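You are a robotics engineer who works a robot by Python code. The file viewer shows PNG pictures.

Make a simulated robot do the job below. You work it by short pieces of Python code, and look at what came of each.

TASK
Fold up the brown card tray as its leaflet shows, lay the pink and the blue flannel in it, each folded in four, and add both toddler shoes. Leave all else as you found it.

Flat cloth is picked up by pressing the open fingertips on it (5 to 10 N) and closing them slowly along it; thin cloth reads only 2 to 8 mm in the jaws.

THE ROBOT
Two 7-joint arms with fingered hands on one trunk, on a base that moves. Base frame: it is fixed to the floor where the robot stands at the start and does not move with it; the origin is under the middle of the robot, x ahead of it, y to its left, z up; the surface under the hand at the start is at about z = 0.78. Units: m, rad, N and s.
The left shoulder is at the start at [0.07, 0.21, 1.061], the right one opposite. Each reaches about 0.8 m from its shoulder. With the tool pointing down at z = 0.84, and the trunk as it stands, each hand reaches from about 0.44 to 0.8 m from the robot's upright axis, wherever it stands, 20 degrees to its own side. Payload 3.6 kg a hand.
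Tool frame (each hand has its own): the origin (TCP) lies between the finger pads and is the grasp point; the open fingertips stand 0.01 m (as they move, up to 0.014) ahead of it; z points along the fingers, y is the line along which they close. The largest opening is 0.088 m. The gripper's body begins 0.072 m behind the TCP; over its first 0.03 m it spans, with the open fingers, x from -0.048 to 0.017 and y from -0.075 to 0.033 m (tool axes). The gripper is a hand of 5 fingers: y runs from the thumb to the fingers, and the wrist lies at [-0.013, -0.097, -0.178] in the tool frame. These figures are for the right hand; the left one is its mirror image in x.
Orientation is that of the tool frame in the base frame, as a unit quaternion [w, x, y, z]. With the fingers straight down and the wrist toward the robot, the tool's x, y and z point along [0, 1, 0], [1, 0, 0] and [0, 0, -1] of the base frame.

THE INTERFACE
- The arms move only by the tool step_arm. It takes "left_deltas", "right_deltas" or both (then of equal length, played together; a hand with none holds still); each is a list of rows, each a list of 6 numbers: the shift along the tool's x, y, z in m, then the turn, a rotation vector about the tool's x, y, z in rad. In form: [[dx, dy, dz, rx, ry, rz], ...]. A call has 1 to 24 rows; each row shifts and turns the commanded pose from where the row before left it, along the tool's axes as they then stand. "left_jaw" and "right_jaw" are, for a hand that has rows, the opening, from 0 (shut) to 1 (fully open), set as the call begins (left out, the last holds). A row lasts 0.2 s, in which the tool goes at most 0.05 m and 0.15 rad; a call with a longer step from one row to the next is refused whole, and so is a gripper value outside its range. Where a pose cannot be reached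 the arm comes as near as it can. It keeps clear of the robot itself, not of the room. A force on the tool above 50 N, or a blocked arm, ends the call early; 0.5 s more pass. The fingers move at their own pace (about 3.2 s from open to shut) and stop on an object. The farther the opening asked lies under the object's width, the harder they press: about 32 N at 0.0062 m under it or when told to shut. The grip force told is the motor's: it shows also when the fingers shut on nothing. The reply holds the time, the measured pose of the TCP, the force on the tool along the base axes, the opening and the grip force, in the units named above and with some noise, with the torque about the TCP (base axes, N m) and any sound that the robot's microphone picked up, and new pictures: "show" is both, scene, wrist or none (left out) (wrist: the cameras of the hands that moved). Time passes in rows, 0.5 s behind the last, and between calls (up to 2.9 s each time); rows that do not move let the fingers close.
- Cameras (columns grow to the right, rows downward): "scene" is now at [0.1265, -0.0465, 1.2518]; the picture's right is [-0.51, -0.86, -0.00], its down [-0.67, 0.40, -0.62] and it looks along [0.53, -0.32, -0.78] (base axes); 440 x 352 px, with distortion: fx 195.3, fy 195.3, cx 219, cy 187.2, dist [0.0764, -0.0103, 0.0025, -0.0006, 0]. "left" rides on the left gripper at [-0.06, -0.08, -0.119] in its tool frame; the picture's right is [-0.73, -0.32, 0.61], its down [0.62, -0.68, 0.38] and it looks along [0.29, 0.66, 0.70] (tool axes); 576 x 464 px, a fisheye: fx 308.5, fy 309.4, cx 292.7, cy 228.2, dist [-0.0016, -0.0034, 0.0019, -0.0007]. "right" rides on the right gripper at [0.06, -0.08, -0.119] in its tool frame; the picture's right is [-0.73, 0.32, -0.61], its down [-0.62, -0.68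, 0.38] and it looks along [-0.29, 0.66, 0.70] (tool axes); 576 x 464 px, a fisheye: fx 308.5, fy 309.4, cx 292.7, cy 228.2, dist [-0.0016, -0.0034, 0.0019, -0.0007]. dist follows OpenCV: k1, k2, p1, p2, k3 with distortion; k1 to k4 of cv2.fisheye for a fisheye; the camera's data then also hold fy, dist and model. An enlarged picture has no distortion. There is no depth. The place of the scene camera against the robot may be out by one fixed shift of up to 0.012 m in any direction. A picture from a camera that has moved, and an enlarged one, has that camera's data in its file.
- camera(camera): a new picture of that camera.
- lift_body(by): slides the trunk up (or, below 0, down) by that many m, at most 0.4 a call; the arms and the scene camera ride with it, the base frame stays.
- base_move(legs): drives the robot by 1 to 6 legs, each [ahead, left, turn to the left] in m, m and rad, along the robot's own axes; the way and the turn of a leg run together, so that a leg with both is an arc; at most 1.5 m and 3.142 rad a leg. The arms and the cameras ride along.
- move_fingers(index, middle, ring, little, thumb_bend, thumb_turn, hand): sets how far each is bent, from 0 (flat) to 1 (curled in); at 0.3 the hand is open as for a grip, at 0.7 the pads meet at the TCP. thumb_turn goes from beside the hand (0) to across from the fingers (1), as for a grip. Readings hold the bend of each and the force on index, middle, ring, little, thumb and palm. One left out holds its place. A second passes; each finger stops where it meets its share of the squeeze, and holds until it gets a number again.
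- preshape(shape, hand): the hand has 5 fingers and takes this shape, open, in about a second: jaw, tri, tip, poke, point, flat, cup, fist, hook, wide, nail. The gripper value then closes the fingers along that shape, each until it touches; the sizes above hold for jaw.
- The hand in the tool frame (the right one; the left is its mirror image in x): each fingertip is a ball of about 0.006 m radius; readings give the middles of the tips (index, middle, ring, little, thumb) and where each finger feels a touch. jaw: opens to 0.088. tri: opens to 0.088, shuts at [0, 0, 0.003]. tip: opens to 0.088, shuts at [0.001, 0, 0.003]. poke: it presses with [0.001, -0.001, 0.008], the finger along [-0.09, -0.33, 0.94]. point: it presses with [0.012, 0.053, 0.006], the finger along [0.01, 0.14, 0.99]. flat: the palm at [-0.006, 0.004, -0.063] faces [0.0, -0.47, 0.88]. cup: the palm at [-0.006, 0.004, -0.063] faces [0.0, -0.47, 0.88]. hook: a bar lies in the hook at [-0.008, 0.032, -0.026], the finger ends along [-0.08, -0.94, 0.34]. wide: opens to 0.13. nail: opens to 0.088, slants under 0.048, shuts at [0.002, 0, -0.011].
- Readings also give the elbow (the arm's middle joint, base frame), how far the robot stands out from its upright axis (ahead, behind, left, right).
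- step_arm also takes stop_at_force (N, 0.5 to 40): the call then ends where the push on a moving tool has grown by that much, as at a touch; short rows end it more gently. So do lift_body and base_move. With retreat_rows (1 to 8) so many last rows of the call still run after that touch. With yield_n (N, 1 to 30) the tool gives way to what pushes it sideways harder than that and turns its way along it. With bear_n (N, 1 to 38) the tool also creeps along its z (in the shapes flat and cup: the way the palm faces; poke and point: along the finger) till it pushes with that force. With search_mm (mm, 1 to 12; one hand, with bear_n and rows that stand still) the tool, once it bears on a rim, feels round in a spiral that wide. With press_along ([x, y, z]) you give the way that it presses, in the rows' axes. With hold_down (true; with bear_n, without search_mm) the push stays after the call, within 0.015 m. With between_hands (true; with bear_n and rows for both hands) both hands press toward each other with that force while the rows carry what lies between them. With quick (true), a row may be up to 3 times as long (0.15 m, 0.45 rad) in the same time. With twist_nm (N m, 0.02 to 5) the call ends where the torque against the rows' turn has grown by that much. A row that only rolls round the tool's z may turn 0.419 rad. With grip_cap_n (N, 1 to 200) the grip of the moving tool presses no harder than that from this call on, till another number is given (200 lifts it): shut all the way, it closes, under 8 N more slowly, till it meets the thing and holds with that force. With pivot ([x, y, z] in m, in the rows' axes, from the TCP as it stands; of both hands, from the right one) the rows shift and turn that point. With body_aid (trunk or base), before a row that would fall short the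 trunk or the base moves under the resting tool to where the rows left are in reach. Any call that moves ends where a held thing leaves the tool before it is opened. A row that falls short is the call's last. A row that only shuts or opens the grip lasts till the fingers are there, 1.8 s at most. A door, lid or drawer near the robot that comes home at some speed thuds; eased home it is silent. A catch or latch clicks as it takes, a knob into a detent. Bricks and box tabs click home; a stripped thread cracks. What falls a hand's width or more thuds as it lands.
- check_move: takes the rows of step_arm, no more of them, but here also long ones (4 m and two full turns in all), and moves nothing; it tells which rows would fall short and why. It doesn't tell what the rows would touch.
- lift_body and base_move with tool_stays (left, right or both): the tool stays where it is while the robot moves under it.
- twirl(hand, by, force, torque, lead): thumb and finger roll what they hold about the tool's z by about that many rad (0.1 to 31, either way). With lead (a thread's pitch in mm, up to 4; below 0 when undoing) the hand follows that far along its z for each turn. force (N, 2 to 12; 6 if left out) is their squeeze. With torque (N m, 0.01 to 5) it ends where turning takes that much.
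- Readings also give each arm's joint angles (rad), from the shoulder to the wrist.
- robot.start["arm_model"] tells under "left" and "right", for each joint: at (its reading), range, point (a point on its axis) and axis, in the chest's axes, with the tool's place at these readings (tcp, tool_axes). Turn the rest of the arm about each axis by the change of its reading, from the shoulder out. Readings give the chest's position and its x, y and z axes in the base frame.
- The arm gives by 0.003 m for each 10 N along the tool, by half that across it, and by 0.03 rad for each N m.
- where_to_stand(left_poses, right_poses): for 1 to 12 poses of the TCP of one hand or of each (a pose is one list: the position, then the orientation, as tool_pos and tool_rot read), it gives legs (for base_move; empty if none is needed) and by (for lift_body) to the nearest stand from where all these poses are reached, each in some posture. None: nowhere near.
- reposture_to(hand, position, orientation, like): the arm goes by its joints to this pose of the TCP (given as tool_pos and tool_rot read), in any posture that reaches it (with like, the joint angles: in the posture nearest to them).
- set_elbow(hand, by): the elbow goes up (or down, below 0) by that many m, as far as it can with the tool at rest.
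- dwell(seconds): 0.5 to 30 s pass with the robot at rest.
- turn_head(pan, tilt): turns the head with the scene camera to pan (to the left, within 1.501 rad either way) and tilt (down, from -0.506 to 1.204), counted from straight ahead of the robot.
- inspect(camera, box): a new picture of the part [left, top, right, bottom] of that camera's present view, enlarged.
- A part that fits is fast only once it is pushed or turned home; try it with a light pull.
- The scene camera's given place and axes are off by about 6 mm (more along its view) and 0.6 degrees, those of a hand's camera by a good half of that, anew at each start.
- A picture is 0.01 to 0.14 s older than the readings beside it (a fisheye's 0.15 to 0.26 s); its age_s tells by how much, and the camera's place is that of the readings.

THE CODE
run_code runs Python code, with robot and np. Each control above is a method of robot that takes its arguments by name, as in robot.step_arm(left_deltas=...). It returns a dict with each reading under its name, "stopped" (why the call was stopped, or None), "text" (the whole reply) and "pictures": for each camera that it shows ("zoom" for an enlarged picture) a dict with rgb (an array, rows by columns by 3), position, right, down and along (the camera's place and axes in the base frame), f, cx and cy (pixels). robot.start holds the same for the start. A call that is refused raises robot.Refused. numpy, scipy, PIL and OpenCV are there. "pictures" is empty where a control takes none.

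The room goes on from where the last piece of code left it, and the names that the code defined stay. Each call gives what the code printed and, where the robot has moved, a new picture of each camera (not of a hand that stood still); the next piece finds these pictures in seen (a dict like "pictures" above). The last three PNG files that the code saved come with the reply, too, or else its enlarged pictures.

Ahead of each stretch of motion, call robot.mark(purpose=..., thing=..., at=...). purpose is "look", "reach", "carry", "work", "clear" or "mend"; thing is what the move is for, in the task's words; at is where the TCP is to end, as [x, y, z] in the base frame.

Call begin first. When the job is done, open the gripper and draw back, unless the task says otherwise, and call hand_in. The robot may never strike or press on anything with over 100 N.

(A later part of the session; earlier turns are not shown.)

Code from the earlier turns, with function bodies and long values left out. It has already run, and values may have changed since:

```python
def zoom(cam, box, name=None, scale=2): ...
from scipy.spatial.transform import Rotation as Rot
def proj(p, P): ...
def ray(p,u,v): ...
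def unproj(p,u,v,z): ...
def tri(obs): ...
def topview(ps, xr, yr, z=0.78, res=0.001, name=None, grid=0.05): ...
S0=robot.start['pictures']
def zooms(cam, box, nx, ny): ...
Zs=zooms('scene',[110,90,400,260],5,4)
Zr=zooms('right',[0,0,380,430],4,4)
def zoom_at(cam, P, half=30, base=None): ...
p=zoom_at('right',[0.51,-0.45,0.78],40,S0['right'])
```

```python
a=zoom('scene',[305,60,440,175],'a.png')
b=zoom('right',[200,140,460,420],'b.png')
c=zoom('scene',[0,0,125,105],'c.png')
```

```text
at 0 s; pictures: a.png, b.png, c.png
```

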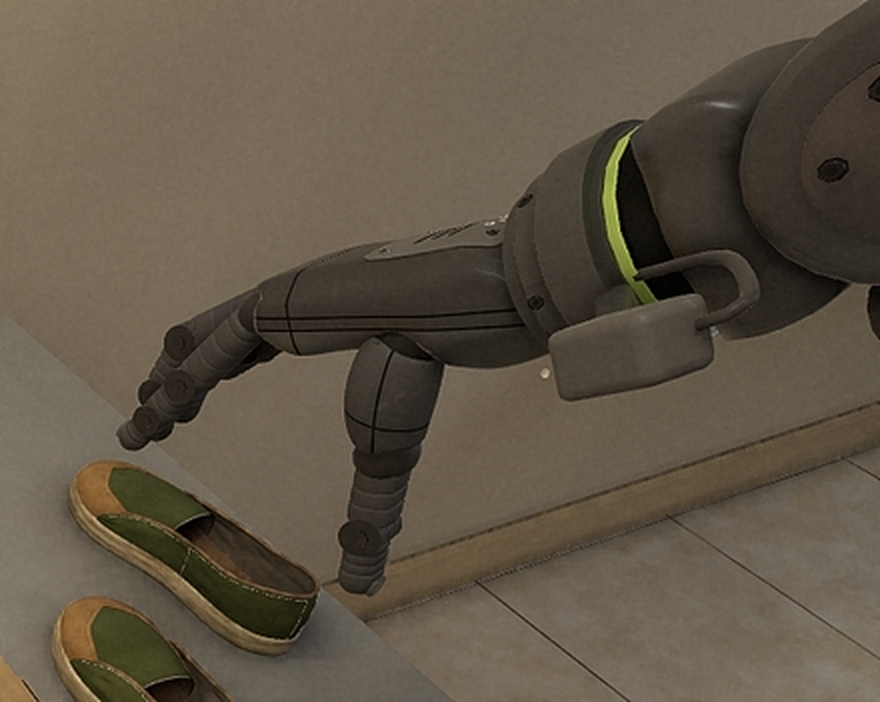

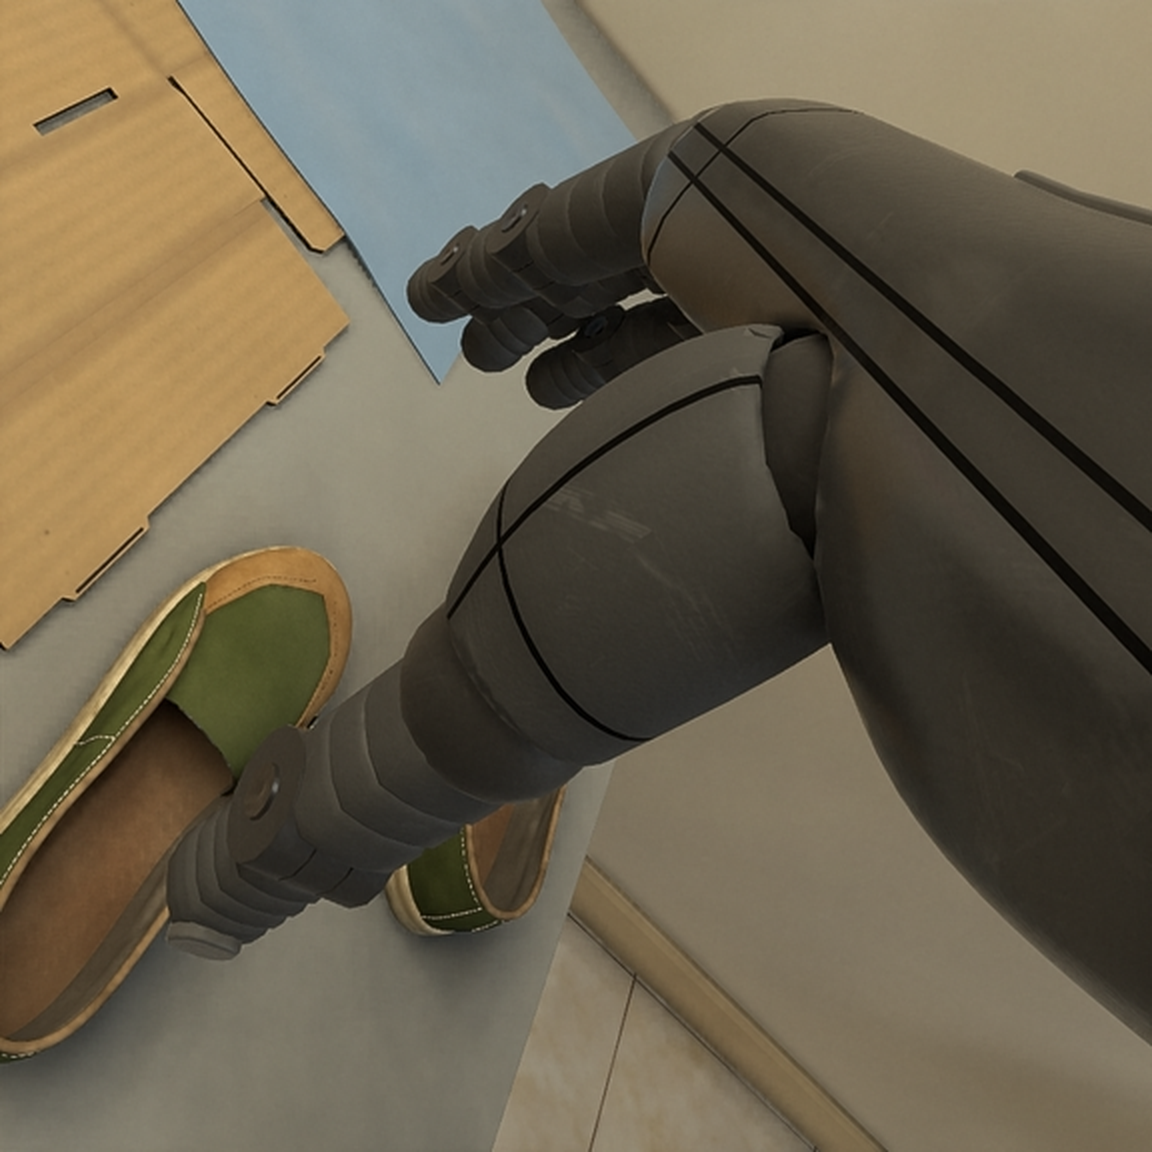

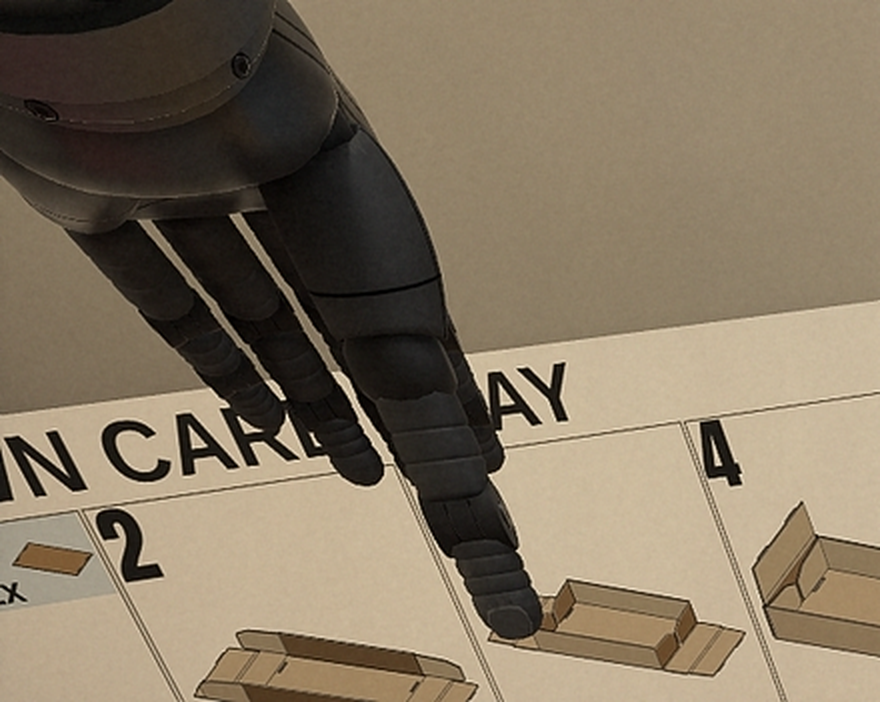

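```python
from scipy.optimize import least_squares
AM=robot.start['arm_model']
def q2R(q): return Rot.from_quat([q[1],q[2],q[3],q[0]]).as_matrix()
def R2q(R):
    q=Rot.from_matrix(R).as_quat(); return [float(q[3]),float(q[0]),float(q[1]),float(q[2])]
def rv(v): return Rot.from_rotvec(v).as_matrix()
def Rz(a): return rv([0,0,np.radians(a)])
def Rx(a): return rv([np.radians(a),0,0])
def Ry(a): return rv([0,np.radians(a),0])
def _rod(ax,t):
    K=np.array([[0,-ax[2],ax[1]],[ax[2],0,-ax[0]],[-ax[1],ax[0],0]]); return np.eye(3)+np.sin(t)*K+(1-np.cos(t))*K@K
_M={h:dict(at=np.array(AM[h]['at']),pt=np.array(AM[h]['point']),ax=np.array(AM[h]['axis'])/np.linalg.norm(AM[h]['axis'],axis=1)[:,None],tcp=np.array(AM[h]['tcp']),T=np.array(AM[h]['tool_axes']).T,rg=np.array(AM[h]['range'])) for h in ('left','right')}
def fk(h,q):
    m=_M[h]; R=np.eye(3); t=np.zeros(3); pts=[]
    for i in range(7):
        pts.append(R@m['pt'][i]+t)
        Ri=_rod(m['ax'][i],q[i]-m['at'][i]); t=R@(m['pt'][i]-Ri@m['pt'][i])+t; R=R@Ri
    return R@m['tcp']+t, R@m['T'], np.array(pts)
QN={'right':np.array([0.1,0.8,0.6,1.5,0.8,-0.8,0.0]),'left':np.array([0.1,0.8,-0.6,1.5,-0.8,-0.8,0.0])}
def ik(h,p,R,chest,hd=0,q0=None,w=0.002):
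    C=Rz(hd); pl=C.T@(np.array(p)-np.array(chest)); Rl=C.T@R; m=_M[h]; lo,hi=m['rg'].T
    mid=(lo+hi)/2; half=(hi-lo)/2
    q0=np.clip(QN[h] if q0 is None else np.array(q0),lo+1e-3,hi-1e-3)
    def f(q):
        a,B,_=fk(h,q); return np.concatenate([a-pl,0.2*Rot.from_matrix(B@Rl.T).as_rotvec(),w*((q-mid)/half)**3])
    s=least_squares(f,q0,bounds=(lo,hi),max_nfev=60); r=f(s.x)
    a,B,pts=fk(h,s.x)
    return s.x,np.linalg.norm(r[:6]),np.min(np.minimum(s.x-lo,hi-s.x)),(C@pts.T).T+chest
R0=np.array([[0,1,0],[1,0,0],[0,0,-1.]]).T
def ori(yaw=0,pitch=0,roll=0):
    # yaw: heading of tool y; pitch>0: fingers side lower (tool z leans back toward the thumb side); roll about heading
    return Rz(yaw)@Rx(roll)@Ry(pitch)@R0
np.set_printoptions(precision=4,suppress=True,linewidth=170)
print(ori(0,10))
for lift in (0.0,0.1,0.18):
  for d in (0.45,0.5,0.55):
    out=[]
    for h,u,v,z,yw,pt in [('right',0.10,-0.06,0.795,0,12),('right',-0.10,-0.06,0.795,0,-12),('right',0.0,-0.21,0.795,90,-12),('right',0,-0.1,0.9,90,0),('right',0,-0.13,0.80,90,0),('right',-0.11,-0.2,0.80,30,0),('left',0,0.06,0.79,-70,0)]:
        q,e,mg,pts=ik(h,[d+u,v,z],ori(yw,pt),np.array([0,0,1.061+lift]))
        out.append('%.3f/%.2f'%(e,mg))
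    print(lift,d,out)
```

```text
[[ 0.      0.9848 -0.1736]
 [ 1.      0.      0.    ]
 [ 0.     -0.1736 -0.9848]]
0.0 0.45 ['0.000/0.35', '0.008/0.00', '0.000/0.37', '0.000/0.38', '0.000/0.45', '0.018/0.00', '0.000/0.53']
0.0 0.5 ['0.000/0.36', '0.000/0.00', '0.000/0.30', '0.000/0.34', '0.000/0.40', '0.000/0.08', '0.000/0.56']
0.0 0.55 ['0.000/0.36', '0.000/0.00', '0.000/0.22', '0.000/0.28', '0.000/0.34', '0.000/0.26', '0.000/0.53']
0.1 0.45 ['0.000/0.37', '0.000/0.20', '0.000/0.41', '0.000/0.47', '0.000/0.52', '0.000/0.12', '0.000/0.63']
0.1 0.5 ['0.000/0.39', '0.000/0.22', '0.000/0.33', '0.000/0.43', '0.000/0.47', '0.000/0.26', '0.000/0.62']
0.1 0.55 ['0.000/0.43', '0.000/0.20', '0.000/0.23', '0.000/0.36', '0.000/0.39', '0.000/0.42', '0.000/0.59']
0.18 0.45 ['0.000/0.30', '0.000/0.42', '0.000/0.41', '0.000/0.53', '0.000/0.54', '0.000/0.35', '0.000/0.69']
0.18 0.5 ['0.000/0.41', '0.000/0.40', '0.000/0.32', '0.000/0.48', '0.000/0.49', '0.000/0.47', '0.000/0.67']
0.18 0.55 ['0.000/0.37', '0.000/0.39', '0.000/0.17', '0.000/0.41', '0.000/0.40', '0.000/0.59', '0.000/0.63']
at 0 s; pictures: none, as the robot has not moved
```

```python
TH=-14.2
def TF(c,th):
    eu=np.array([np.cos(np.radians(th)),np.sin(np.radians(th)),0]); ev=np.array([-eu[1],eu[0],0])
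    return lambda u,v,z: np.array([c[0],c[1],0])+u*eu+v*ev+np.array([0,0,z])
T1=TF((0.4176,-0.2186),TH)
poses=[('right',0.10,-0.06,0.795,0,12),('right',0.0,-0.06,0.83,0,12),('right',-0.10,-0.06,0.795,0,-12),('right',0.0,-0.21,0.795,90,-12),('right',0,-0.1,0.9,90,0),('right',0,-0.13,0.80,90,0),('right',-0.11,-0.2,0.80,30,0),('left',0,0.06,0.79,-70,0),
 ('left',0.0,0.21,0.795,-90,-12),('left',0,0.1,0.9,-90,0),('left',-0.11,0.2,0.80,-30,0),('left',0.11,0.2,0.80,-30,0),('right',0,-0.06,0.79,70,0)]
for base,hd in [((0.002,0),0),((-0.048,-0.101),-14.2)]:
  for lift in (0.1,0.15,0.2):
    out=[]
    for h,u,v,z,yw,pt in poses:
        q,e,mg,pts=ik(h,T1(u,v,z),ori(yw+TH,pt),np.array([base[0],base[1],1.061+lift]),hd)
        out.append('%.3f/%.2f'%(e,mg))
    print(base,lift,out)
print(robot.where_to_stand(right_poses=[list(T1(u,v,z))+R2q(ori(yw+TH,pt)) for h,u,v,z,yw,pt in poses if h=='right'],left_poses=[list(T1(u,v,z))+R2q(ori(yw+TH,pt)) for h,u,v,z,yw,pt in poses if h=='left'])['text'])
```

```text
(0.002, 0) 0.1 ['0.000/0.37', '0.000/0.22', '0.002/0.00', '0.000/0.26', '0.000/0.42', '0.000/0.50', '0.000/0.23', '0.000/0.49', '0.000/0.45', '0.000/0.47', '0.000/0.31', '0.000/0.60', '0.000/0.55']
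(0.002, 0) 0.15 ['0.000/0.36', '0.000/0.27', '0.000/0.16', '0.000/0.25', '0.000/0.50', '0.000/0.53', '0.000/0.35', '0.000/0.45', '0.000/0.45', '0.000/0.49', '0.000/0.38', '0.000/0.59', '0.000/0.67']
(0.002, 0) 0.2 ['0.000/0.43', '0.000/0.27', '0.000/0.34', '0.000/0.23', '0.000/0.54', '0.000/0.54', '0.000/0.41', '0.000/0.39', '0.000/0.43', '0.000/0.51', '0.000/0.46', '0.000/0.51', '0.000/0.71']
(-0.048, -0.101) 0.1 ['0.000/0.38', '0.000/0.31', '0.000/0.24', '0.000/0.37', '0.000/0.45', '0.000/0.49', '0.000/0.20', '0.000/0.63', '0.000/0.37', '0.000/0.45', '0.000/0.20', '0.000/0.65', '0.000/0.58']
(-0.048, -0.101) 0.15 ['0.000/0.38', '0.000/0.31', '0.000/0.35', '0.000/0.36', '0.000/0.48', '0.000/0.51', '0.000/0.33', '0.000/0.66', '0.000/0.37', '0.000/0.48', '0.000/0.33', '0.000/0.70', '0.000/0.65']
(-0.048, -0.101) 0.2 ['0.000/0.39', '0.000/0.15', '0.000/0.44', '0.000/0.34', '0.000/0.51', '0.000/0.51', '0.000/0.48', '0.000/0.69', '0.000/0.35', '0.000/0.51', '0.000/0.48', '0.000/0.77', '0.000/0.68']
legs: [[0.0, -0.075, 0.0], [0.0, 0.0, -0.262]]
by: 0.1
at 0 s; pictures: scene
```

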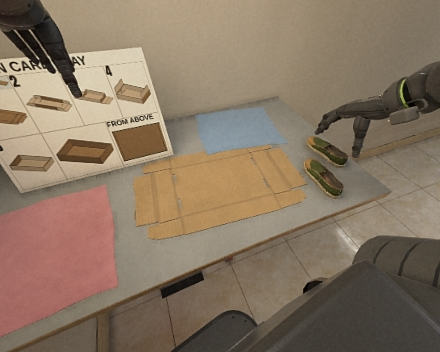

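```python
from scipy.spatial.transform import Slerp
ST=dict(robot.start)
def upd(r):
    ST.update({k:v for k,v in r.items() if k!='pictures'}); return r
def pose(h): return np.array(ST[h+'_tool_pos'],float), q2R(ST[h+'_tool_rot'])
def tips(h):
    p,R=pose(h); return p+np.array(ST[h+'_fingertips'])@R.T
def ypr(R):
    y=R[:,1]; yaw=np.degrees(np.arctan2(y[1],y[0])); return round(yaw,1), round(-np.degrees(np.arcsin(y[2])),1), round(np.degrees(np.arcsin(R[2,0])),1)
def rep(r,hs=('left','right')):
    print('t',r.get('time'),'stopped:',r.get('stopped'))
    for h in hs:
        p,R=pose(h)
        print(' ',h,p,'ypr',ypr(R),'F',ST[h+'_ft_force'],'w',ST[h+'_width'],'g',ST[h+'_grip_force'],'ff',ST[h+'_finger forces'])
    known=('time','left_','right_','trunk travel','robot x','stands out','chest ','head pan')
    ex=[l for l in r['text'].split('\n') if l.strip() and not l.startswith(known)]
    if ex: print('  >>',' | '.join(ex))
def dense(p0,Rr0,wps,blend=0.03):
    P=[np.array(p0,float)]+[np.array(w[0],float) for w in wps]; Rs=[Rr0]
    for w in wps: Rs.append(w[1] if w[1] is not None else Rs[-1])
    pts=[];rots=[]
    for i in range(len(P)-1):
        L=np.linalg.norm(P[i+1]-P[i]); dr=Rot.from_matrix(Rs[i].T@Rs[i+1]).as_rotvec()
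        n=max(2,int(max(L,np.linalg.norm(dr)/3)/0.001))
        for t in np.arange(n)/n:
            pts.append(P[i]+t*(P[i+1]-P[i])); rots.append(Rs[i]@rv(t*dr))
    pts.append(P[-1]); rots.append(Rs[-1]); pts=np.array(pts)
    k=int(blend/0.001)
    if k>1 and len(P)>2:
        sm=pts.copy()
        for i in range(len(pts)):
            j=min(k,i,len(pts)-1-i); sm[i]=pts[i-j:i+j+1].mean(0)
        pts=sm
    return pts,rots
def cost(pts,rots,v,w):
    d=np.linalg.norm(np.diff(pts,axis=0),axis=1)/v
    Rr=Rot.from_matrix(np.array(rots)); a=(Rr[:-1].inv()*Rr[1:]).magnitude()/w
    return np.concatenate([[0],np.cumsum(np.maximum(np.maximum(d,a),1e-9))])
def sample(pts,rots,s,n,ease=True):
    wts=np.ones(n)
    if ease and n>=4: wts[0]=0.6; wts[-1]=0.5
    ts=np.concatenate([[0],np.cumsum(wts)/wts.sum()])*s[-1]; ts[-1]=s[-1]
    P=np.stack([np.interp(ts,s,pts[:,i]) for i in range(3)],-1)
    Rr=Slerp(s,Rot.from_matrix(np.array(rots)))(ts).as_matrix()
    return P,Rr
def torows(P,Rr):
    return [[float(x) for x in np.concatenate([Rr[i].T@(P[i+1]-P[i]),Rot.from_matrix(Rr[i].T@Rr[i+1]).as_rotvec()])] for i in range(len(P)-1)]
def plan(left=None,right=None,v=0.04,w=0.13,blend=0.03,nmin=1,ease=True,start=None):
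    D={}
    for h,wps in (('left',left),('right',right)):
        if wps is None: continue
        p0,Rr0=(start[h] if start and h in start else pose(h)); pts,rots=dense(p0,Rr0,wps,blend); D[h]=(pts,rots,cost(pts,rots,v,w))
    m=max(d[2][-1] for d in D.values()); n=max(nmin,int(np.ceil(m+(0.9 if ease and m>3 else 0))))
    return {h:torows(*sample(*D[h],n,ease and m>3)) for h in D}
def chk(pl):
    n=len(next(iter(pl.values())))
    r=robot.check_move(**{h+'_deltas':rows[:24] for h,rows in pl.items()}); print(n,'rows;',r['text'])
def run(pl,hold=0,quiet=False,**kw):
    pl={h:rows+[[0.]*6]*hold for h,rows in pl.items()}
    n=len(next(iter(pl.values())))
    for i in range(0,n,24):
        r=upd(robot.step_arm(**{h+'_deltas':rows[i:i+24] for h,rows in pl.items()},**kw))
        if r['stopped']: break
    if not quiet: rep(r,tuple(pl.keys()))
    return r
def go(left=None,right=None,v=0.04,w=0.13,blend=0.03,nmin=1,ease=True,start=None,**kw):
    return run(plan(left,right,v,w,blend,nmin,ease,start),**kw)
def mark(purpose,thing,at): robot.mark(purpose=purpose,thing=thing,at=[round(float(x),3) for x in at])
mark('reach','brown card tray',[0.47,-0.17,0.9])
r=upd(robot.lift_body(by=0.15)); rep(r)
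r=upd(robot.base_move(legs=[[-0.048,-0.09,-0.245]])); rep(r)
print(ST['robot x, y, heading'],ST['chest position'])
r=upd(robot.turn_head(pan=0.0,tilt=0.98)); rep(r)
```

```text
t 2.5 stopped: None
  left [ 0.5692 -0.014   1.2339] ypr (np.float64(0.0), np.float64(0.2), np.float64(0.1)) F [0.1, 0.3, 0.0] w 0.0877 g 0.0 ff [0.1, 0.0, 0.0, 0.0, 0.0, 0.0]
  right [ 0.3173 -0.4727  1.0927] ypr (np.float64(0.0), np.float64(0.2), np.float64(0.1)) F [0.3, 0.0, -0.7] w 0.0877 g 0.1 ff [0.0, 0.0, 0.0, 0.0, 0.1, 0.1]
t 4.5 stopped: None
  left [ 0.4904 -0.2366  1.2341] ypr (np.float64(-14.0), np.float64(0.2), np.float64(-0.0)) F [0.3, 0.1, 0.1] w 0.0877 g 0.2 ff [0.0, 0.1, 0.1, 0.1, 0.1, 0.1]
  right [ 0.1344 -0.6203  1.0938] ypr (np.float64(-14.0), np.float64(0.2), np.float64(-0.0)) F [0.1, -0.2, -0.1] w 0.0877 g 0.0 ff [0.1, 0.0, 0.0, 0.1, 0.1, 0.0]
[-0.0585, -0.0819, -0.246] [-0.057, -0.0878, 1.2108]
t 5.8 stopped: None
  left [ 0.4893 -0.2379  1.2346] ypr (np.float64(-14.0), np.float64(0.1), np.float64(0.1)) F [0.3, 0.1, -0.2] w 0.0877 g 0.1 ff [0.0, 0.0, 0.1, 0.0, 0.1, 0.1]
  right [ 0.1334 -0.6212  1.0935] ypr (np.float64(-14.0), np.float64(0.1), np.float64(0.1)) F [0.1, -0.3, -0.1] w 0.0877 g 0.1 ff [0.2, 0.0, 0.0, 0.1, 0.1, 0.1]
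at 6 s; pictures: scene, right, left
```

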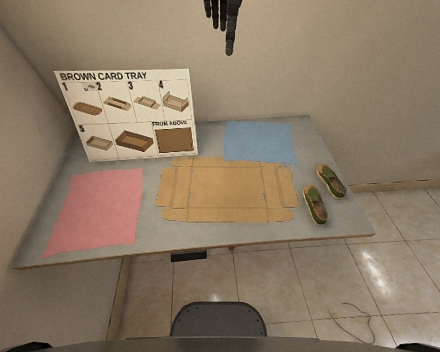

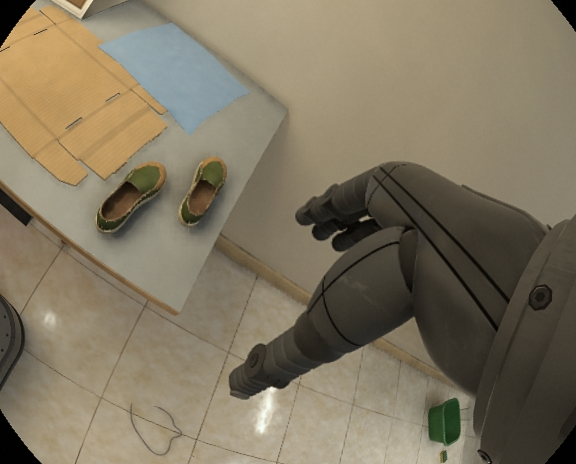

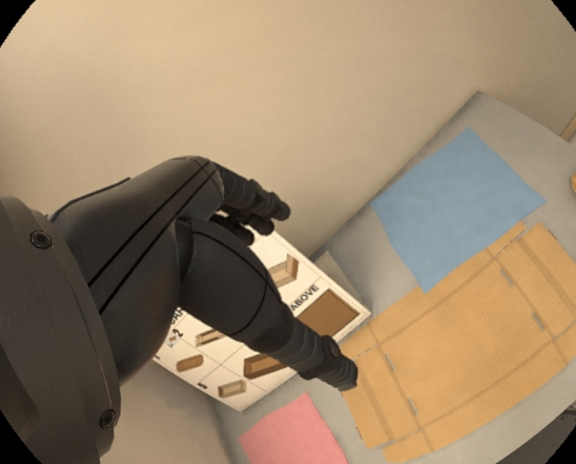

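```python
CW=Rz(TH)
def W(u,v,z): return CW@np.array([u,v,z],float)
def toW(p): return np.asarray(p)@CW
def O(yaw=0,pitch=0,roll=0): return ori(yaw+TH,pitch,roll)
def ypr(R):
    R=CW.T@R; y=R[:,1]; return [round(float(a),1) for a in (np.degrees(np.arctan2(y[1],y[0])), -np.degrees(np.arcsin(y[2])), np.degrees(np.arcsin(R[2,0])))]
def rep(r,hs=('left','right')):
    print('t',r.get('time'),'stopped:',r.get('stopped'))
    for h in hs:
        p,R=pose(h)
        print(' ',h,'W',toW(p),'ypr',ypr(R),'F',np.round(toW(ST[h+'_ft_force']),1),'w',ST[h+'_width'],'g',ST[h+'_grip_force'],'ff',ST[h+'_finger forces'])
    known=('time','left_','right_','trunk travel','robot x','stands out','chest ','head pan')
    ex=[l for l in r['text'].split('\n') if l.strip() and not l.startswith(known)]
    if ex: print('  >>',' | '.join(ex))
def camW(p):
    q=dict(p)
    for k in ('position','right','down','along'): q[k]=toW(p[k])
    return q
def tv(ps,ur,vr,**k):
    if isinstance(ps,dict): ps=[ps]
    return topview([camW(p) for p in ps],ur,vr,**k)
def snap(cam): return robot.camera(camera=cam)['pictures'][cam]
def mosaic(cam,ur,vr,z=0.78,nx=3,ny=3):
    b=snap(cam); U,V=np.meshgrid(np.linspace(*ur,15),np.linspace(*vr,15))
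    uv=proj(camW(b),np.stack([U,V,np.full_like(U,z)],-1)).reshape(-1,2); uv=uv[uv[:,0]>-5e3]
    Wd,H=(440,352) if cam=='scene' else (576,464)
    box=[max(0,uv[:,0].min()),max(0,uv[:,1].min()),min(Wd,uv[:,0].max()),min(H,uv[:,1].max())]
    return [b]+zooms(cam,box,nx,ny)
M=mosaic('scene',(0.2,0.95),(-0.65,0.55),nx=5,ny=3)
tv(M,(0.2,0.95),(-0.65,0.55),res=0.0008,name='a.png')
zoom('scene',[50,62,205,170],'b.png',3)
M2=mosaic('left',(0.3,0.95),(-0.5,0.2),nx=3,ny=3)
tv(M2,(0.2,0.95),(-0.65,0.55),res=0.0008,name='c.png')
```

```text
at 6 s; pictures: a.png, b.png, c.png
```

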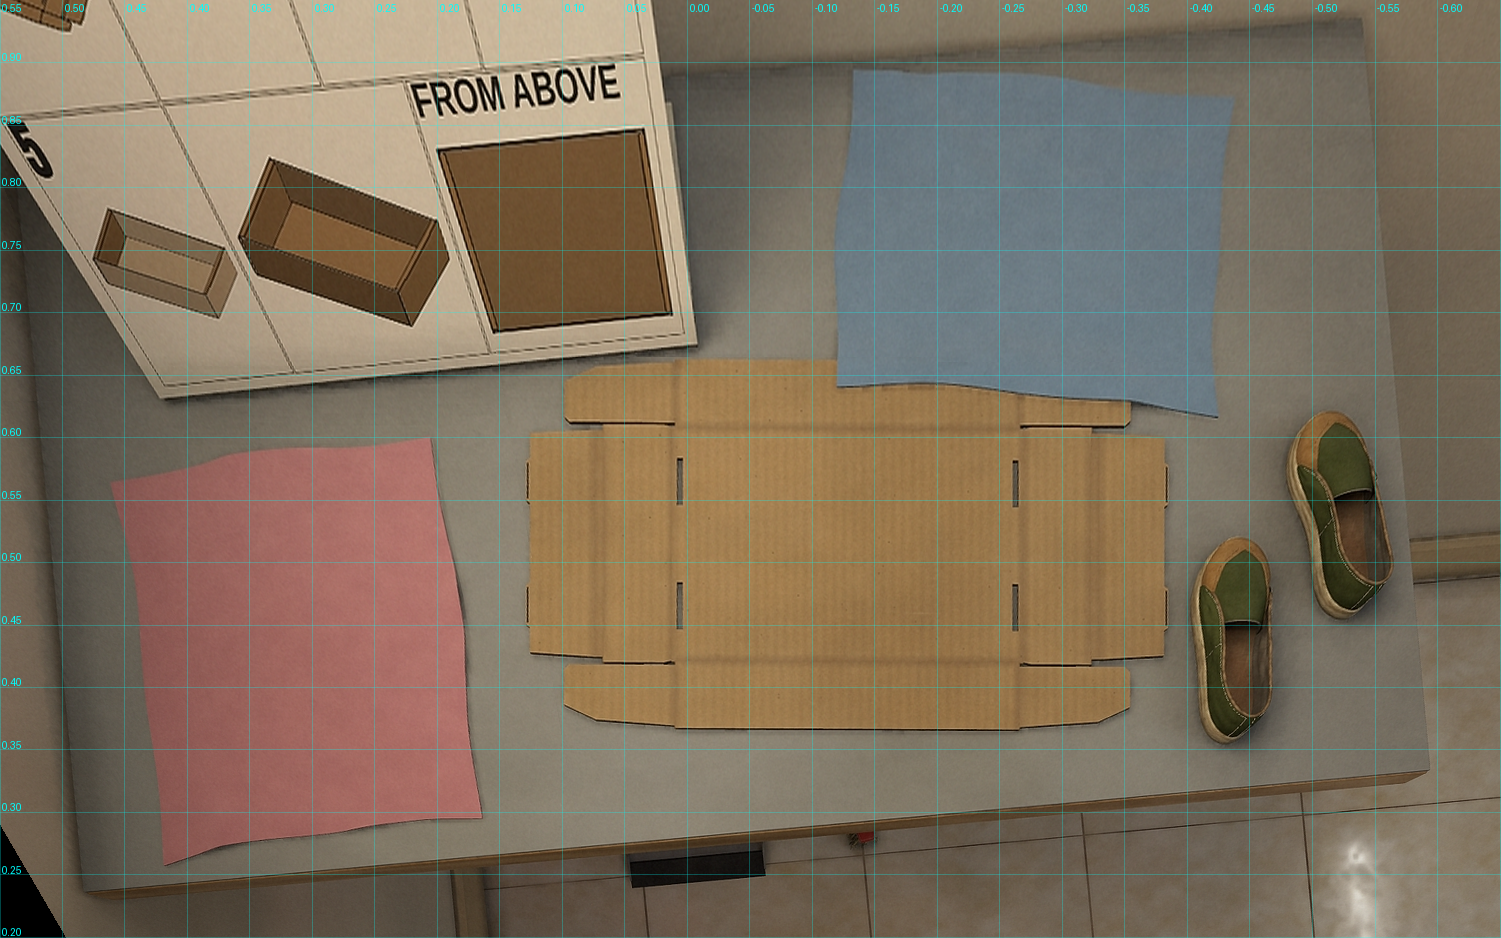

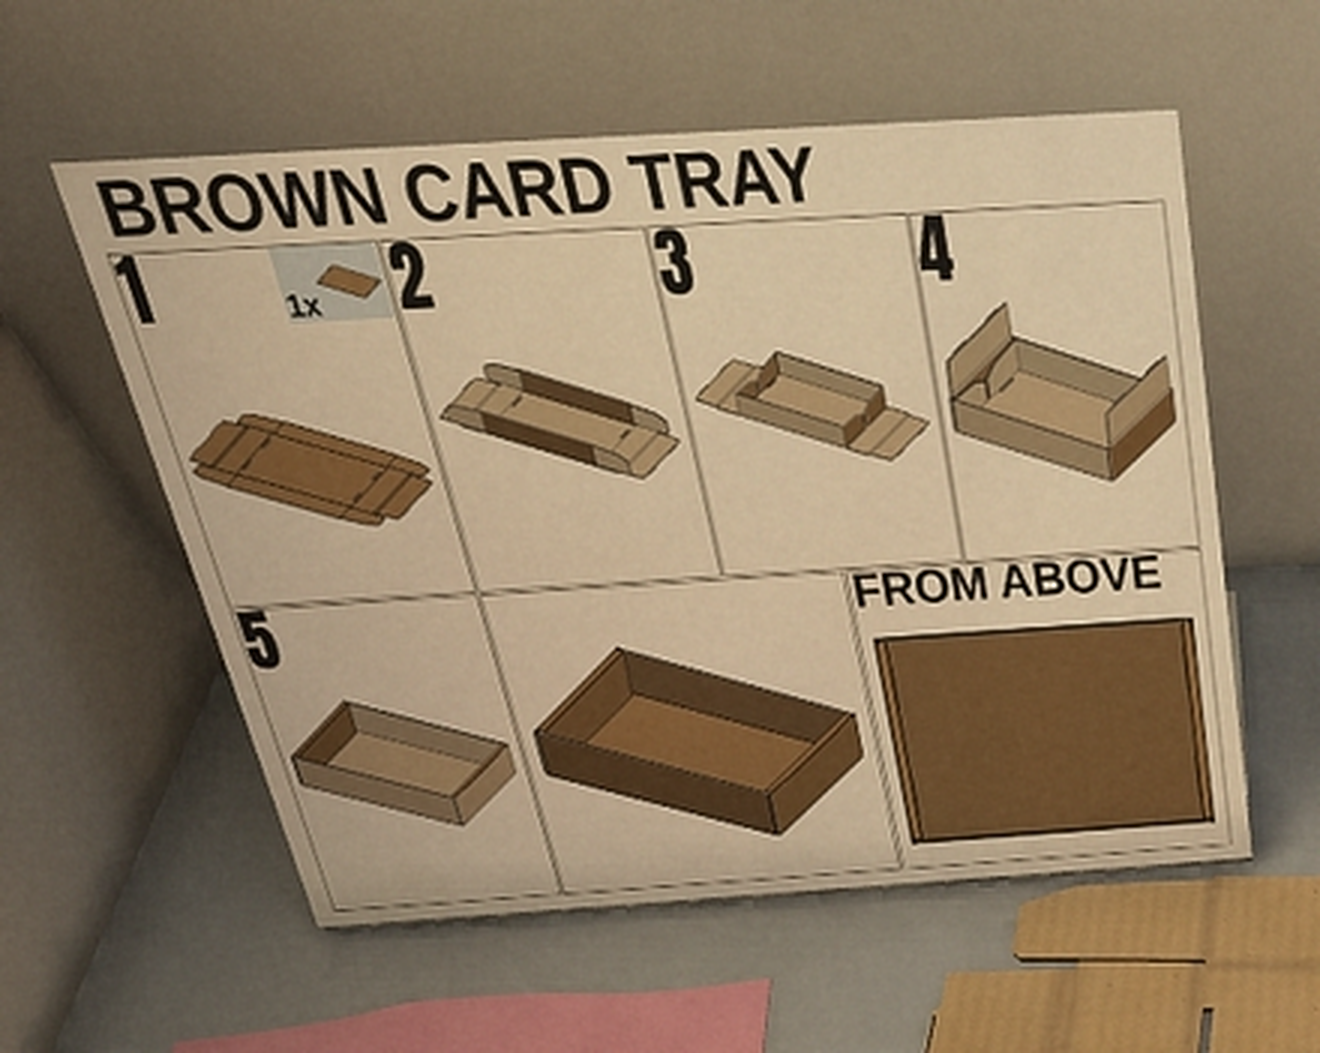

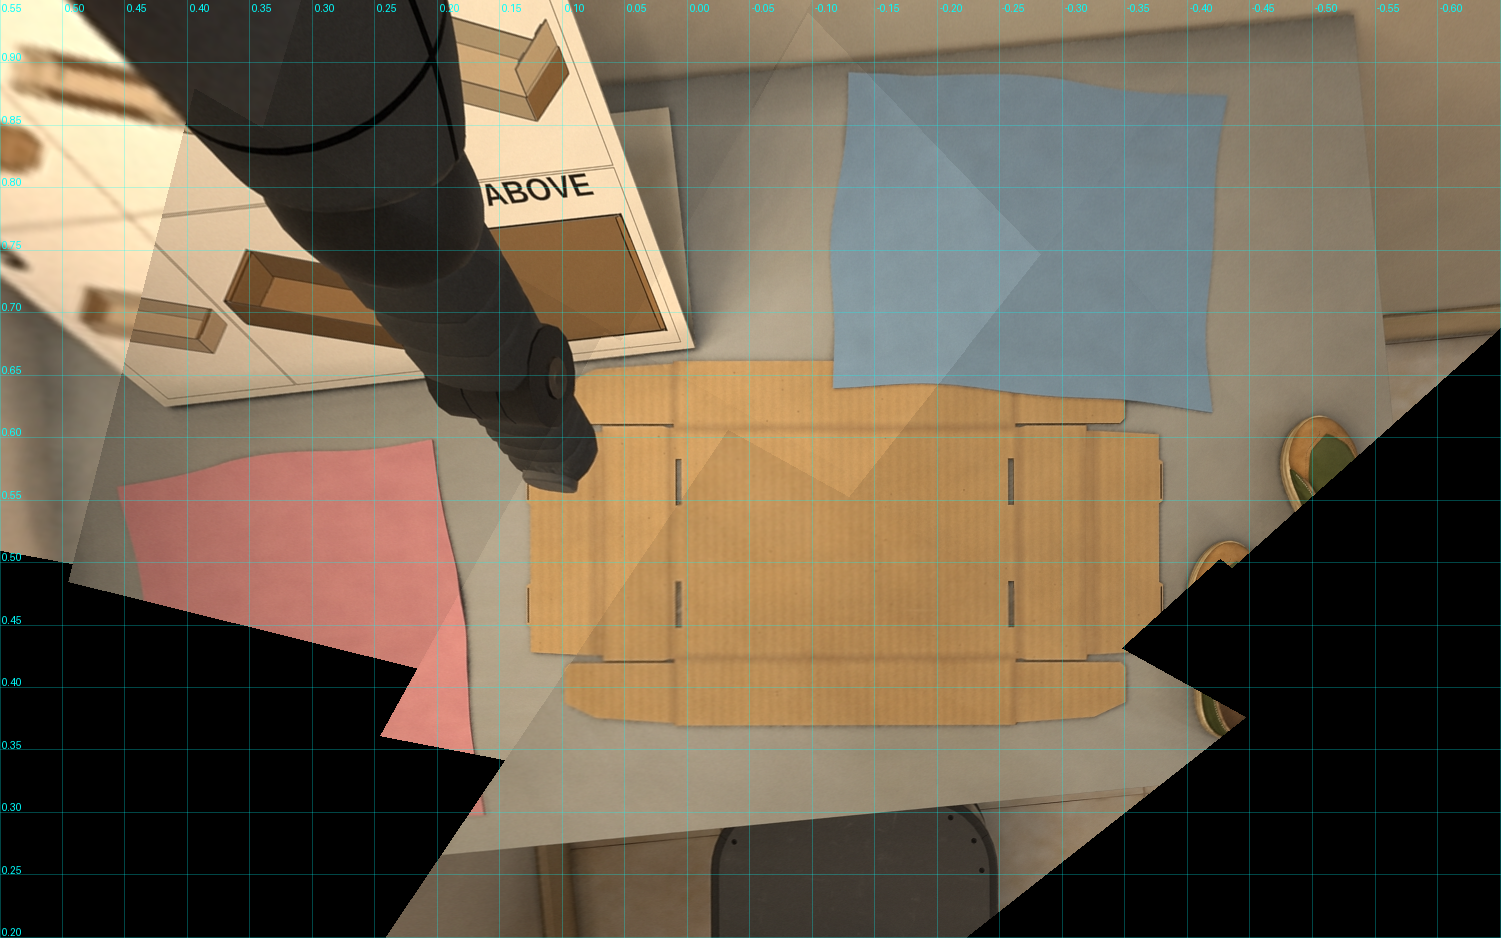

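```python
pl=plan(left=[(W(0.503,-0.058,0.90),O(-85)),(W(0.503,-0.058,0.812),O(-85))],right=[(W(0.50,-0.27,0.95),O(0,8)),(W(0.56,-0.215,0.875),O(0,12))])
chk(pl)
```

```text
15 rows; right hand would fall short: row 12, 13, 14, 15 (row 12: joint 1, 2 at its end (1 is at the shoulder); short by 0.004 m and 0.0 rad; another posture of the arm reaches the last pose; with body_aid the robot looks for a place from which the rows are in reach)
left fingertips at the last pose, as now bent (base frame): [[0.46, -0.226, 0.81], [0.473, -0.229, 0.809], [0.487, -0.231, 0.812], [0.5, -0.231, 0.828], [0.481, -0.129, 0.811]]
right fingertips at the last pose, as now bent (base frame): [[0.537, -0.351, 0.864], [0.534, -0.365, 0.862], [0.531, -0.379, 0.865], [0.529, -0.392, 0.881], [0.442, -0.332, 0.885]]
at 6 s; pictures: scene
```

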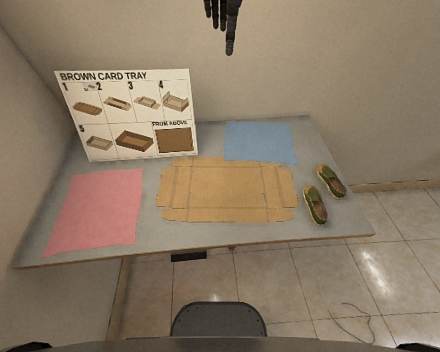

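```python
def chest(): return np.array(ST['chest position']), np.degrees(ST['robot x, y, heading'][2])
def iks(h,p,R,q0=None,w=0.002):
    c,hd=chest(); q,e,mg,pts=ik(h,p,R,c,hd,q0,w); return q,e,mg,toW(pts[3]),toW(pts[5])
T1=lambda u,v,z: W(0.46+u,-0.113+v,z)
for h,u,v,z,yw,pt in [('right',0.1,-0.1,0.875,0,12)]+poses:
    q,e,mg,el,wr=iks(h,T1(u,v,z),O(yw,pt)); print(h,(u,v,z,yw,pt),np.round(q,2),'%.3f %.2f'%(e,mg),np.round(el,2))
print()
for q0 in ([0.8,0.6,0,1.2,0,-1,0],[1.5,0.8,-0.8,1.2,0.8,-1,0],[2.3,0.3,-2,1.4,1.8,-1.1,1.1],[-0.8,1.2,1.5,1.2,1.5,-1,0]):
    for h in ('right','left'):
        q,e,mg,el,wr=iks(h,T1(0.1,-0.1,0.875) if h=='right' else T1(0,0.06,0.79),O(0,12) if h=='right' else O(-85),q0,w=0.0001); print(h,np.round(q,2),'%.3f %.2f'%(e,mg),np.round(el,2))
print(ST['right_joint angles'],ST['left_joint angles'])
```

```text
right (0.1, -0.1, 0.875, 0, 12) [ 1.42  0.49 -1.81  1.39  1.08 -1.01  1.11] 0.000 0.40 [ 0.31 -0.43  1.16]
right (0.1, -0.06, 0.795, 0, 12) [ 1.06  0.33 -1.45  1.16  0.78 -1.07  0.99] 0.000 0.35 [ 0.3  -0.38  1.07]
right (0.0, -0.06, 0.83, 0, 12) [ 1.38  0.51 -1.94  1.74  0.83 -1.09  1.53] 0.000 0.33 [ 0.31 -0.43  1.15]
right (-0.1, -0.06, 0.795, 0, -12) [-0.27  0.12 -0.52  2.1  -0.48 -1.07  0.59] 0.000 0.35 [-0.02 -0.33  0.91]
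right (0.0, -0.21, 0.795, 90, -12) [ 0.82  0.82 -1.19  1.16  2.12 -1.09 -1.66] 0.000 0.32 [ 0.21 -0.51  1.06]
right (0, -0.1, 0.9, 90, 0) [ 1.23  0.78 -1.51  1.6   1.84 -0.96 -0.94] 0.000 0.46 [ 0.26 -0.5   1.13]
right (0, -0.13, 0.8, 90, 0) [ 0.97  0.73 -1.39  1.38  1.8  -0.93 -1.19] 0.000 0.49 [ 0.24 -0.49  1.08]
right (-0.11, -0.2, 0.8, 30, 0) [-0.02  1.01 -0.58  2.14  0.57 -0.83  0.35] 0.000 0.38 [ 0.06 -0.56  1.03]
left (0, 0.06, 0.79, -70, 0) [ 0.88  0.57 -1.35  1.5   1.27 -0.76 -0.43] 0.000 0.65 [0.25 0.25 1.04]
left (0.0, 0.21, 0.795, -90, -12) [ 0.82  0.79 -1.19  1.21  2.07 -1.05 -1.58] 0.000 0.36 [0.21 0.31 1.06]
left (0, 0.1, 0.9, -90, 0) [ 1.24  0.71 -1.52  1.59  1.8  -0.94 -0.87] 0.000 0.47 [0.27 0.29 1.13]
left (-0.11, 0.2, 0.8, -30, 0) [ 0.28  1.06 -0.96  2.15  0.44 -0.82  0.62] 0.000 0.36 [0.1  0.37 1.05]
left (0.11, 0.2, 0.8, -30, 0) [ 0.89  0.65 -1.2   1.27  1.04 -0.71  0.07] 0.000 0.71 [0.24 0.28 1.05]
right (0, -0.06, 0.79, 70, 0) [ 0.79  0.62 -1.21  1.52  1.27 -0.82 -0.53] 0.000 0.59 [ 0.23 -0.46  1.03]

right [ 0.94  0.42 -1.02  1.39  0.66 -1.37  0.79] 0.000 0.04 [ 0.28 -0.41  1.05]
left [ 0.61  0.37 -0.82  1.38  1.18 -1.18 -0.94] 0.000 0.23 [0.22 0.2  0.98]
right [ 1.19  0.5  -1.43  1.39  0.89 -1.2   0.97] 0.000 0.22 [ 0.3  -0.43  1.11]
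left [ 0.83  0.5  -1.21  1.38  1.43 -0.95 -0.87] 0.000 0.47 [0.25 0.23 1.03]
right [ 1.55  0.45 -2.02  1.39  1.2  -0.9   1.17] 0.000 0.52 [ 0.32 -0.42  1.19]
left [ 1.32  0.48 -1.99  1.38  2.06 -0.51 -0.99] 0.000 0.57 [0.31 0.23 1.13]
right [-1.15  2.57  0.63  1.78  1.12 -0.49  1.52] 0.088 0.00 [ 0.29 -0.46  1.3 ]
left [ 0.77  0.47 -1.1   1.38  1.37 -1.01 -0.88] 0.000 0.40 [0.24 0.23 1.02]
[-1.005, 1.03, 1.473, 2.227, 1.503, -1.414, 0.117] [2.347, 0.171, -2.025, 1.398, 1.789, -1.175, 1.154]
at 6 s; pictures: none, as the robot has not moved
```

```python
def fkW(h,q):
    c,hd=chest(); a,B,pts=fk(h,q); C=Rz(hd); return toW(C@a+c), C@B, toW((C@pts.T).T+c)
qa=np.array(ST['right_joint angles']); tgt=(W(0.54,-0.225,0.93),O(0,10))
qb=iks('right',*tgt,q0=[1.2,0.5,-1.5,1.4,0.9,-1.1,1.0],w=0.001)[0]; print(qb)
for t in np.linspace(0,1,9):
    p,R,pts=fkW('right',qa+t*(qb-qa)); print(np.round(p,2),np.round(pts[3],2),np.round(pts[5],2),ypr(R))
# straight rows to a nearer via point
for wps in ([(W(0.42,-0.33,0.93),O(0,5)),tgt],[(W(0.33,-0.40,0.95),O(10,0)),(W(0.42,-0.28,0.92),O(0,0)),tgt]):
    chk(plan(right=wps))
```

```text
[ 1.5988  0.5969 -1.8953  1.6144  1.1224 -1.0467  1.204 ]
[ 0.28 -0.57  1.1 ] [-0.08 -0.59  1.14] [ 0.18 -0.58  1.27] [0.2, -0.1, -0.1]
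[ 0.32 -0.54  1.04] [-0.05 -0.58  1.09] [ 0.22 -0.59  1.21] [-4.7, 0.9, 16.0]
[ 0.36 -0.48  1.  ] [-0.   -0.56  1.04] [ 0.27 -0.57  1.15] [-4.8, 4.2, 29.5]
[ 0.41 -0.39  0.97] [ 0.06 -0.55  1.02] [ 0.33 -0.51  1.11] [-0.6, 8.0, 38.6]
[ 0.45 -0.3   0.96] [ 0.13 -0.53  1.01] [ 0.39 -0.43  1.1 ] [5.7, 11.5, 41.8]
[ 0.46 -0.21  0.96] [ 0.19 -0.51  1.04] [ 0.43 -0.35  1.11] [11.0, 14.5, 38.8]
[ 0.47 -0.16  0.94] [ 0.25 -0.49  1.08] [ 0.45 -0.28  1.11] [12.4, 16.7, 29.8]
[ 0.49 -0.17  0.93] [ 0.29 -0.47  1.14] [ 0.46 -0.24  1.11] [8.4, 16.1, 16.1]
[ 0.54 -0.23  0.93] [ 0.3  -0.46  1.21] [ 0.48 -0.24  1.12] [0.0, 10.0, 0.0]
13 rows; right hand would fall short: row 12, 13 (row 12: joint 1, 2 at its end (1 is at the shoulder); short by 0.035 m and 0.017 rad; another posture of the arm reaches the last pose; with body_aid the robot looks for a place from which the rows are in reach)
right fingertips at the last pose, as now bent (base frame): [[0.515, -0.356, 0.92], [0.513, -0.37, 0.919], [0.51, -0.384, 0.922], [0.507, -0.397, 0.938], [0.42, -0.337, 0.938]]
14 rows; right hand would fall short: row 12, 13, 14 (row 12: joint 1, 2 at its end (1 is at the shoulder); short by 0.006 m and 0.0 rad; another posture of the arm reaches the last pose; with body_aid the robot looks for a place from which the rows are in reach)
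right fingertips at the last pose, as now bent (base frame): [[0.515, -0.356, 0.92], [0.513, -0.37, 0.919], [0.51, -0.383, 0.922], [0.507, -0.396, 0.938], [0.42, -0.337, 0.938]]
at 6 s; pictures: scene
```

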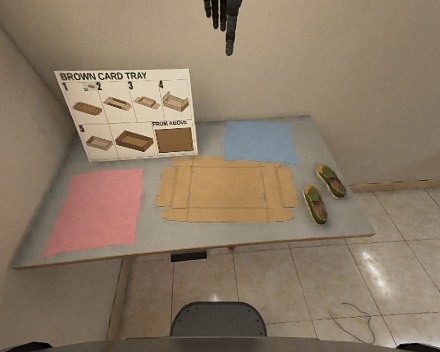

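```python
tgt=(W(0.54,-0.26,0.93),O(0,10))
qb=iks('right',*tgt,q0=[1.2,0.5,-1.5,1.4,0.9,-1.1,1.0],w=0.0003)[0]; print(qb)
mark('reach','brown card tray',tgt[0])
r=upd(robot.reposture_to(hand='right',position=list(tgt[0]),orientation=R2q(tgt[1]),like=[float(x) for x in qb])); rep(r); print(ST['right_joint angles'],ST['chest position'])
pl=plan(left=[(W(0.503,-0.04,0.98),O(-70)),(W(0.503,-0.056,0.86),O(-85)),(W(0.503,-0.056,0.808),O(-85))])
chk(pl)
```

```text
[ 1.5275  0.7009 -1.7935  1.6354  1.0907 -1.0745  1.1063]
t 10.8 stopped: None
  left W [ 0.5327 -0.1103  1.2346] ypr [0.2, 0.2, 0.1] F [0.2 0.4 0. ] w 0.0877 g 0.1 ff [0.0, 0.0, 0.0, 0.0, 0.1, 0.0]
  right W [ 0.5396 -0.2598  0.93  ] ypr [0.2, 10.1, -0.1] F [ 0.5 -0.3 -0.4] w 0.0878 g 0.0 ff [0.0, 0.1, 0.0, 0.0, 0.0, 0.0]
[1.489, 0.716, -1.728, 1.656, 1.063, -1.117, 1.093] [-0.0558, -0.0881, 1.2102]
15 rows; every row is in reach
left fingertips at the last pose, as now bent (base frame): [[0.461, -0.225, 0.806], [0.474, -0.228, 0.805], [0.488, -0.23, 0.809], [0.501, -0.23, 0.825], [0.482, -0.128, 0.807]]
at 11 s; pictures: scene, right
```

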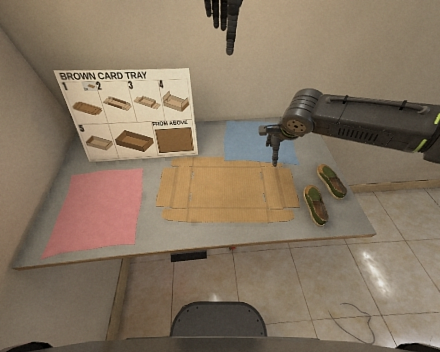

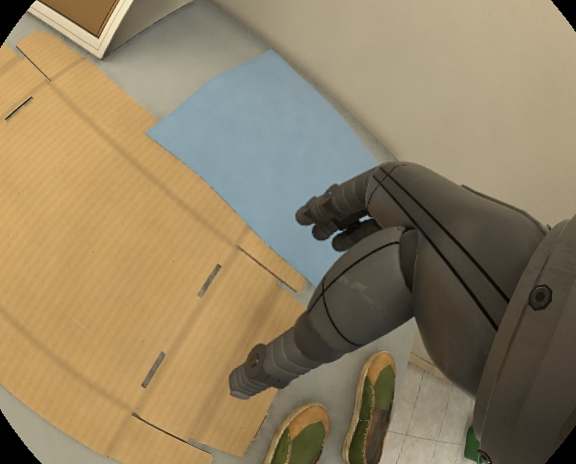

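```python
mark('reach','brown card tray',W(0.503,-0.056,0.792))
r=run(pl)
p,R=pose('left')
r=go(left=[(p+[0,0,-0.026],R)],v=0.003,ease=False,stop_at_force=4)
print(toW(tips('left')), ST['left_joint angles'])
```

```text
t 14.3 stopped: None
  left W [ 0.5036 -0.056   0.8071] ypr [-85.1, -0.1, -0.1] F [0.1 0.2 0.6] w 0.0877 g 0.0 ff [0.1, 0.0, 0.0, 0.0, 0.1, 0.0]
  >> left joints allow a turn about the tool's z of: [0.698, -0.349]
t 16.5 stopped: stopped in row 8 (left hand): the force on the tool changed by as much as was asked; the commanded pose now lies on the row's line, as far along as the tool got
  left W [ 0.5037 -0.0564  0.7921] ypr [-85.1, -0.4, -0.1] F [-0.1  0.9  1.5] w 0.0875 g 0.1 ff [0.1, 1.1, 0.0, 0.0, 0.0, 0.0]
  >> left joints allow a turn about the tool's z of: [0.698, -0.349] | stopped in row 8 (left hand): the force on the tool changed by as much as was asked; the commanded pose now lies on the row's line, as far along as the tool got
[[ 0.5034 -0.1056  0.7907]
 [ 0.5179 -0.1063  0.7898]
 [ 0.5309 -0.1043  0.7924]
 [ 0.5436 -0.101   0.8086]
 [ 0.499  -0.0058  0.7911]] [1.213, 0.414, -1.78, 1.148, 2.037, -0.689, -1.093]
at 16 s; pictures: scene, left
```

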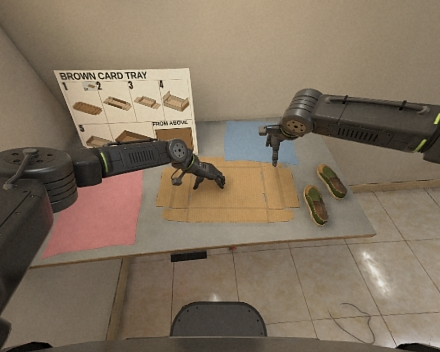

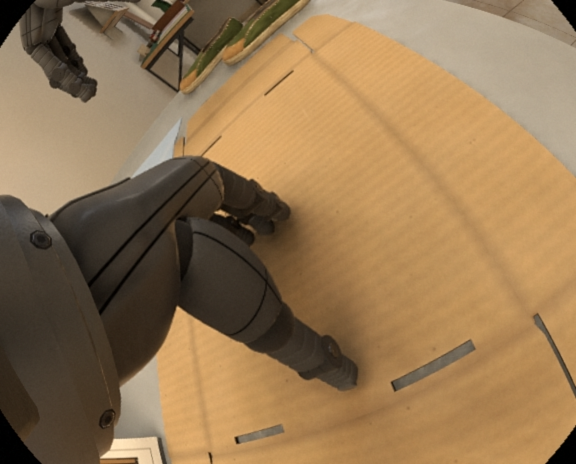

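```python
p,R=pose('left'); tgt=p+W(-0.055,0.012,0)
mark('work','brown card tray',tgt)
pl=plan(left=[(tgt,R)],v=0.007)
pl['left']=[[0.]*6]*3+pl['left']
r=run(pl,hold=2,bear_n=7,hold_down=True)
print(toW(tips('left')))
M=mosaic('scene',(0.28,0.9),(-0.5,0.2),nx=3,ny=3)
tv(M,(0.25,0.92),(-0.6,0.25),res=0.0007,name='a.png')
```

```text
t 19.6 stopped: None
  left W [ 0.4509 -0.0446  0.7914] ypr [-84.7, -1.0, 0.3] F [ 3.4 -1.4  7.7] w 0.088 g 0.0 ff [0.0, 7.4, 0.0, 0.1, 0.2, 0.0]
  >> left joints allow a turn about the tool's z of: [1.222, -0.175]
[[ 0.4509 -0.0939  0.7905]
 [ 0.4654 -0.094   0.7893]
 [ 0.4784 -0.0924  0.7924]
 [ 0.491  -0.0889  0.8087]
 [ 0.4459  0.0059  0.7898]]
at 20 s; pictures: scene, left, a.png
```

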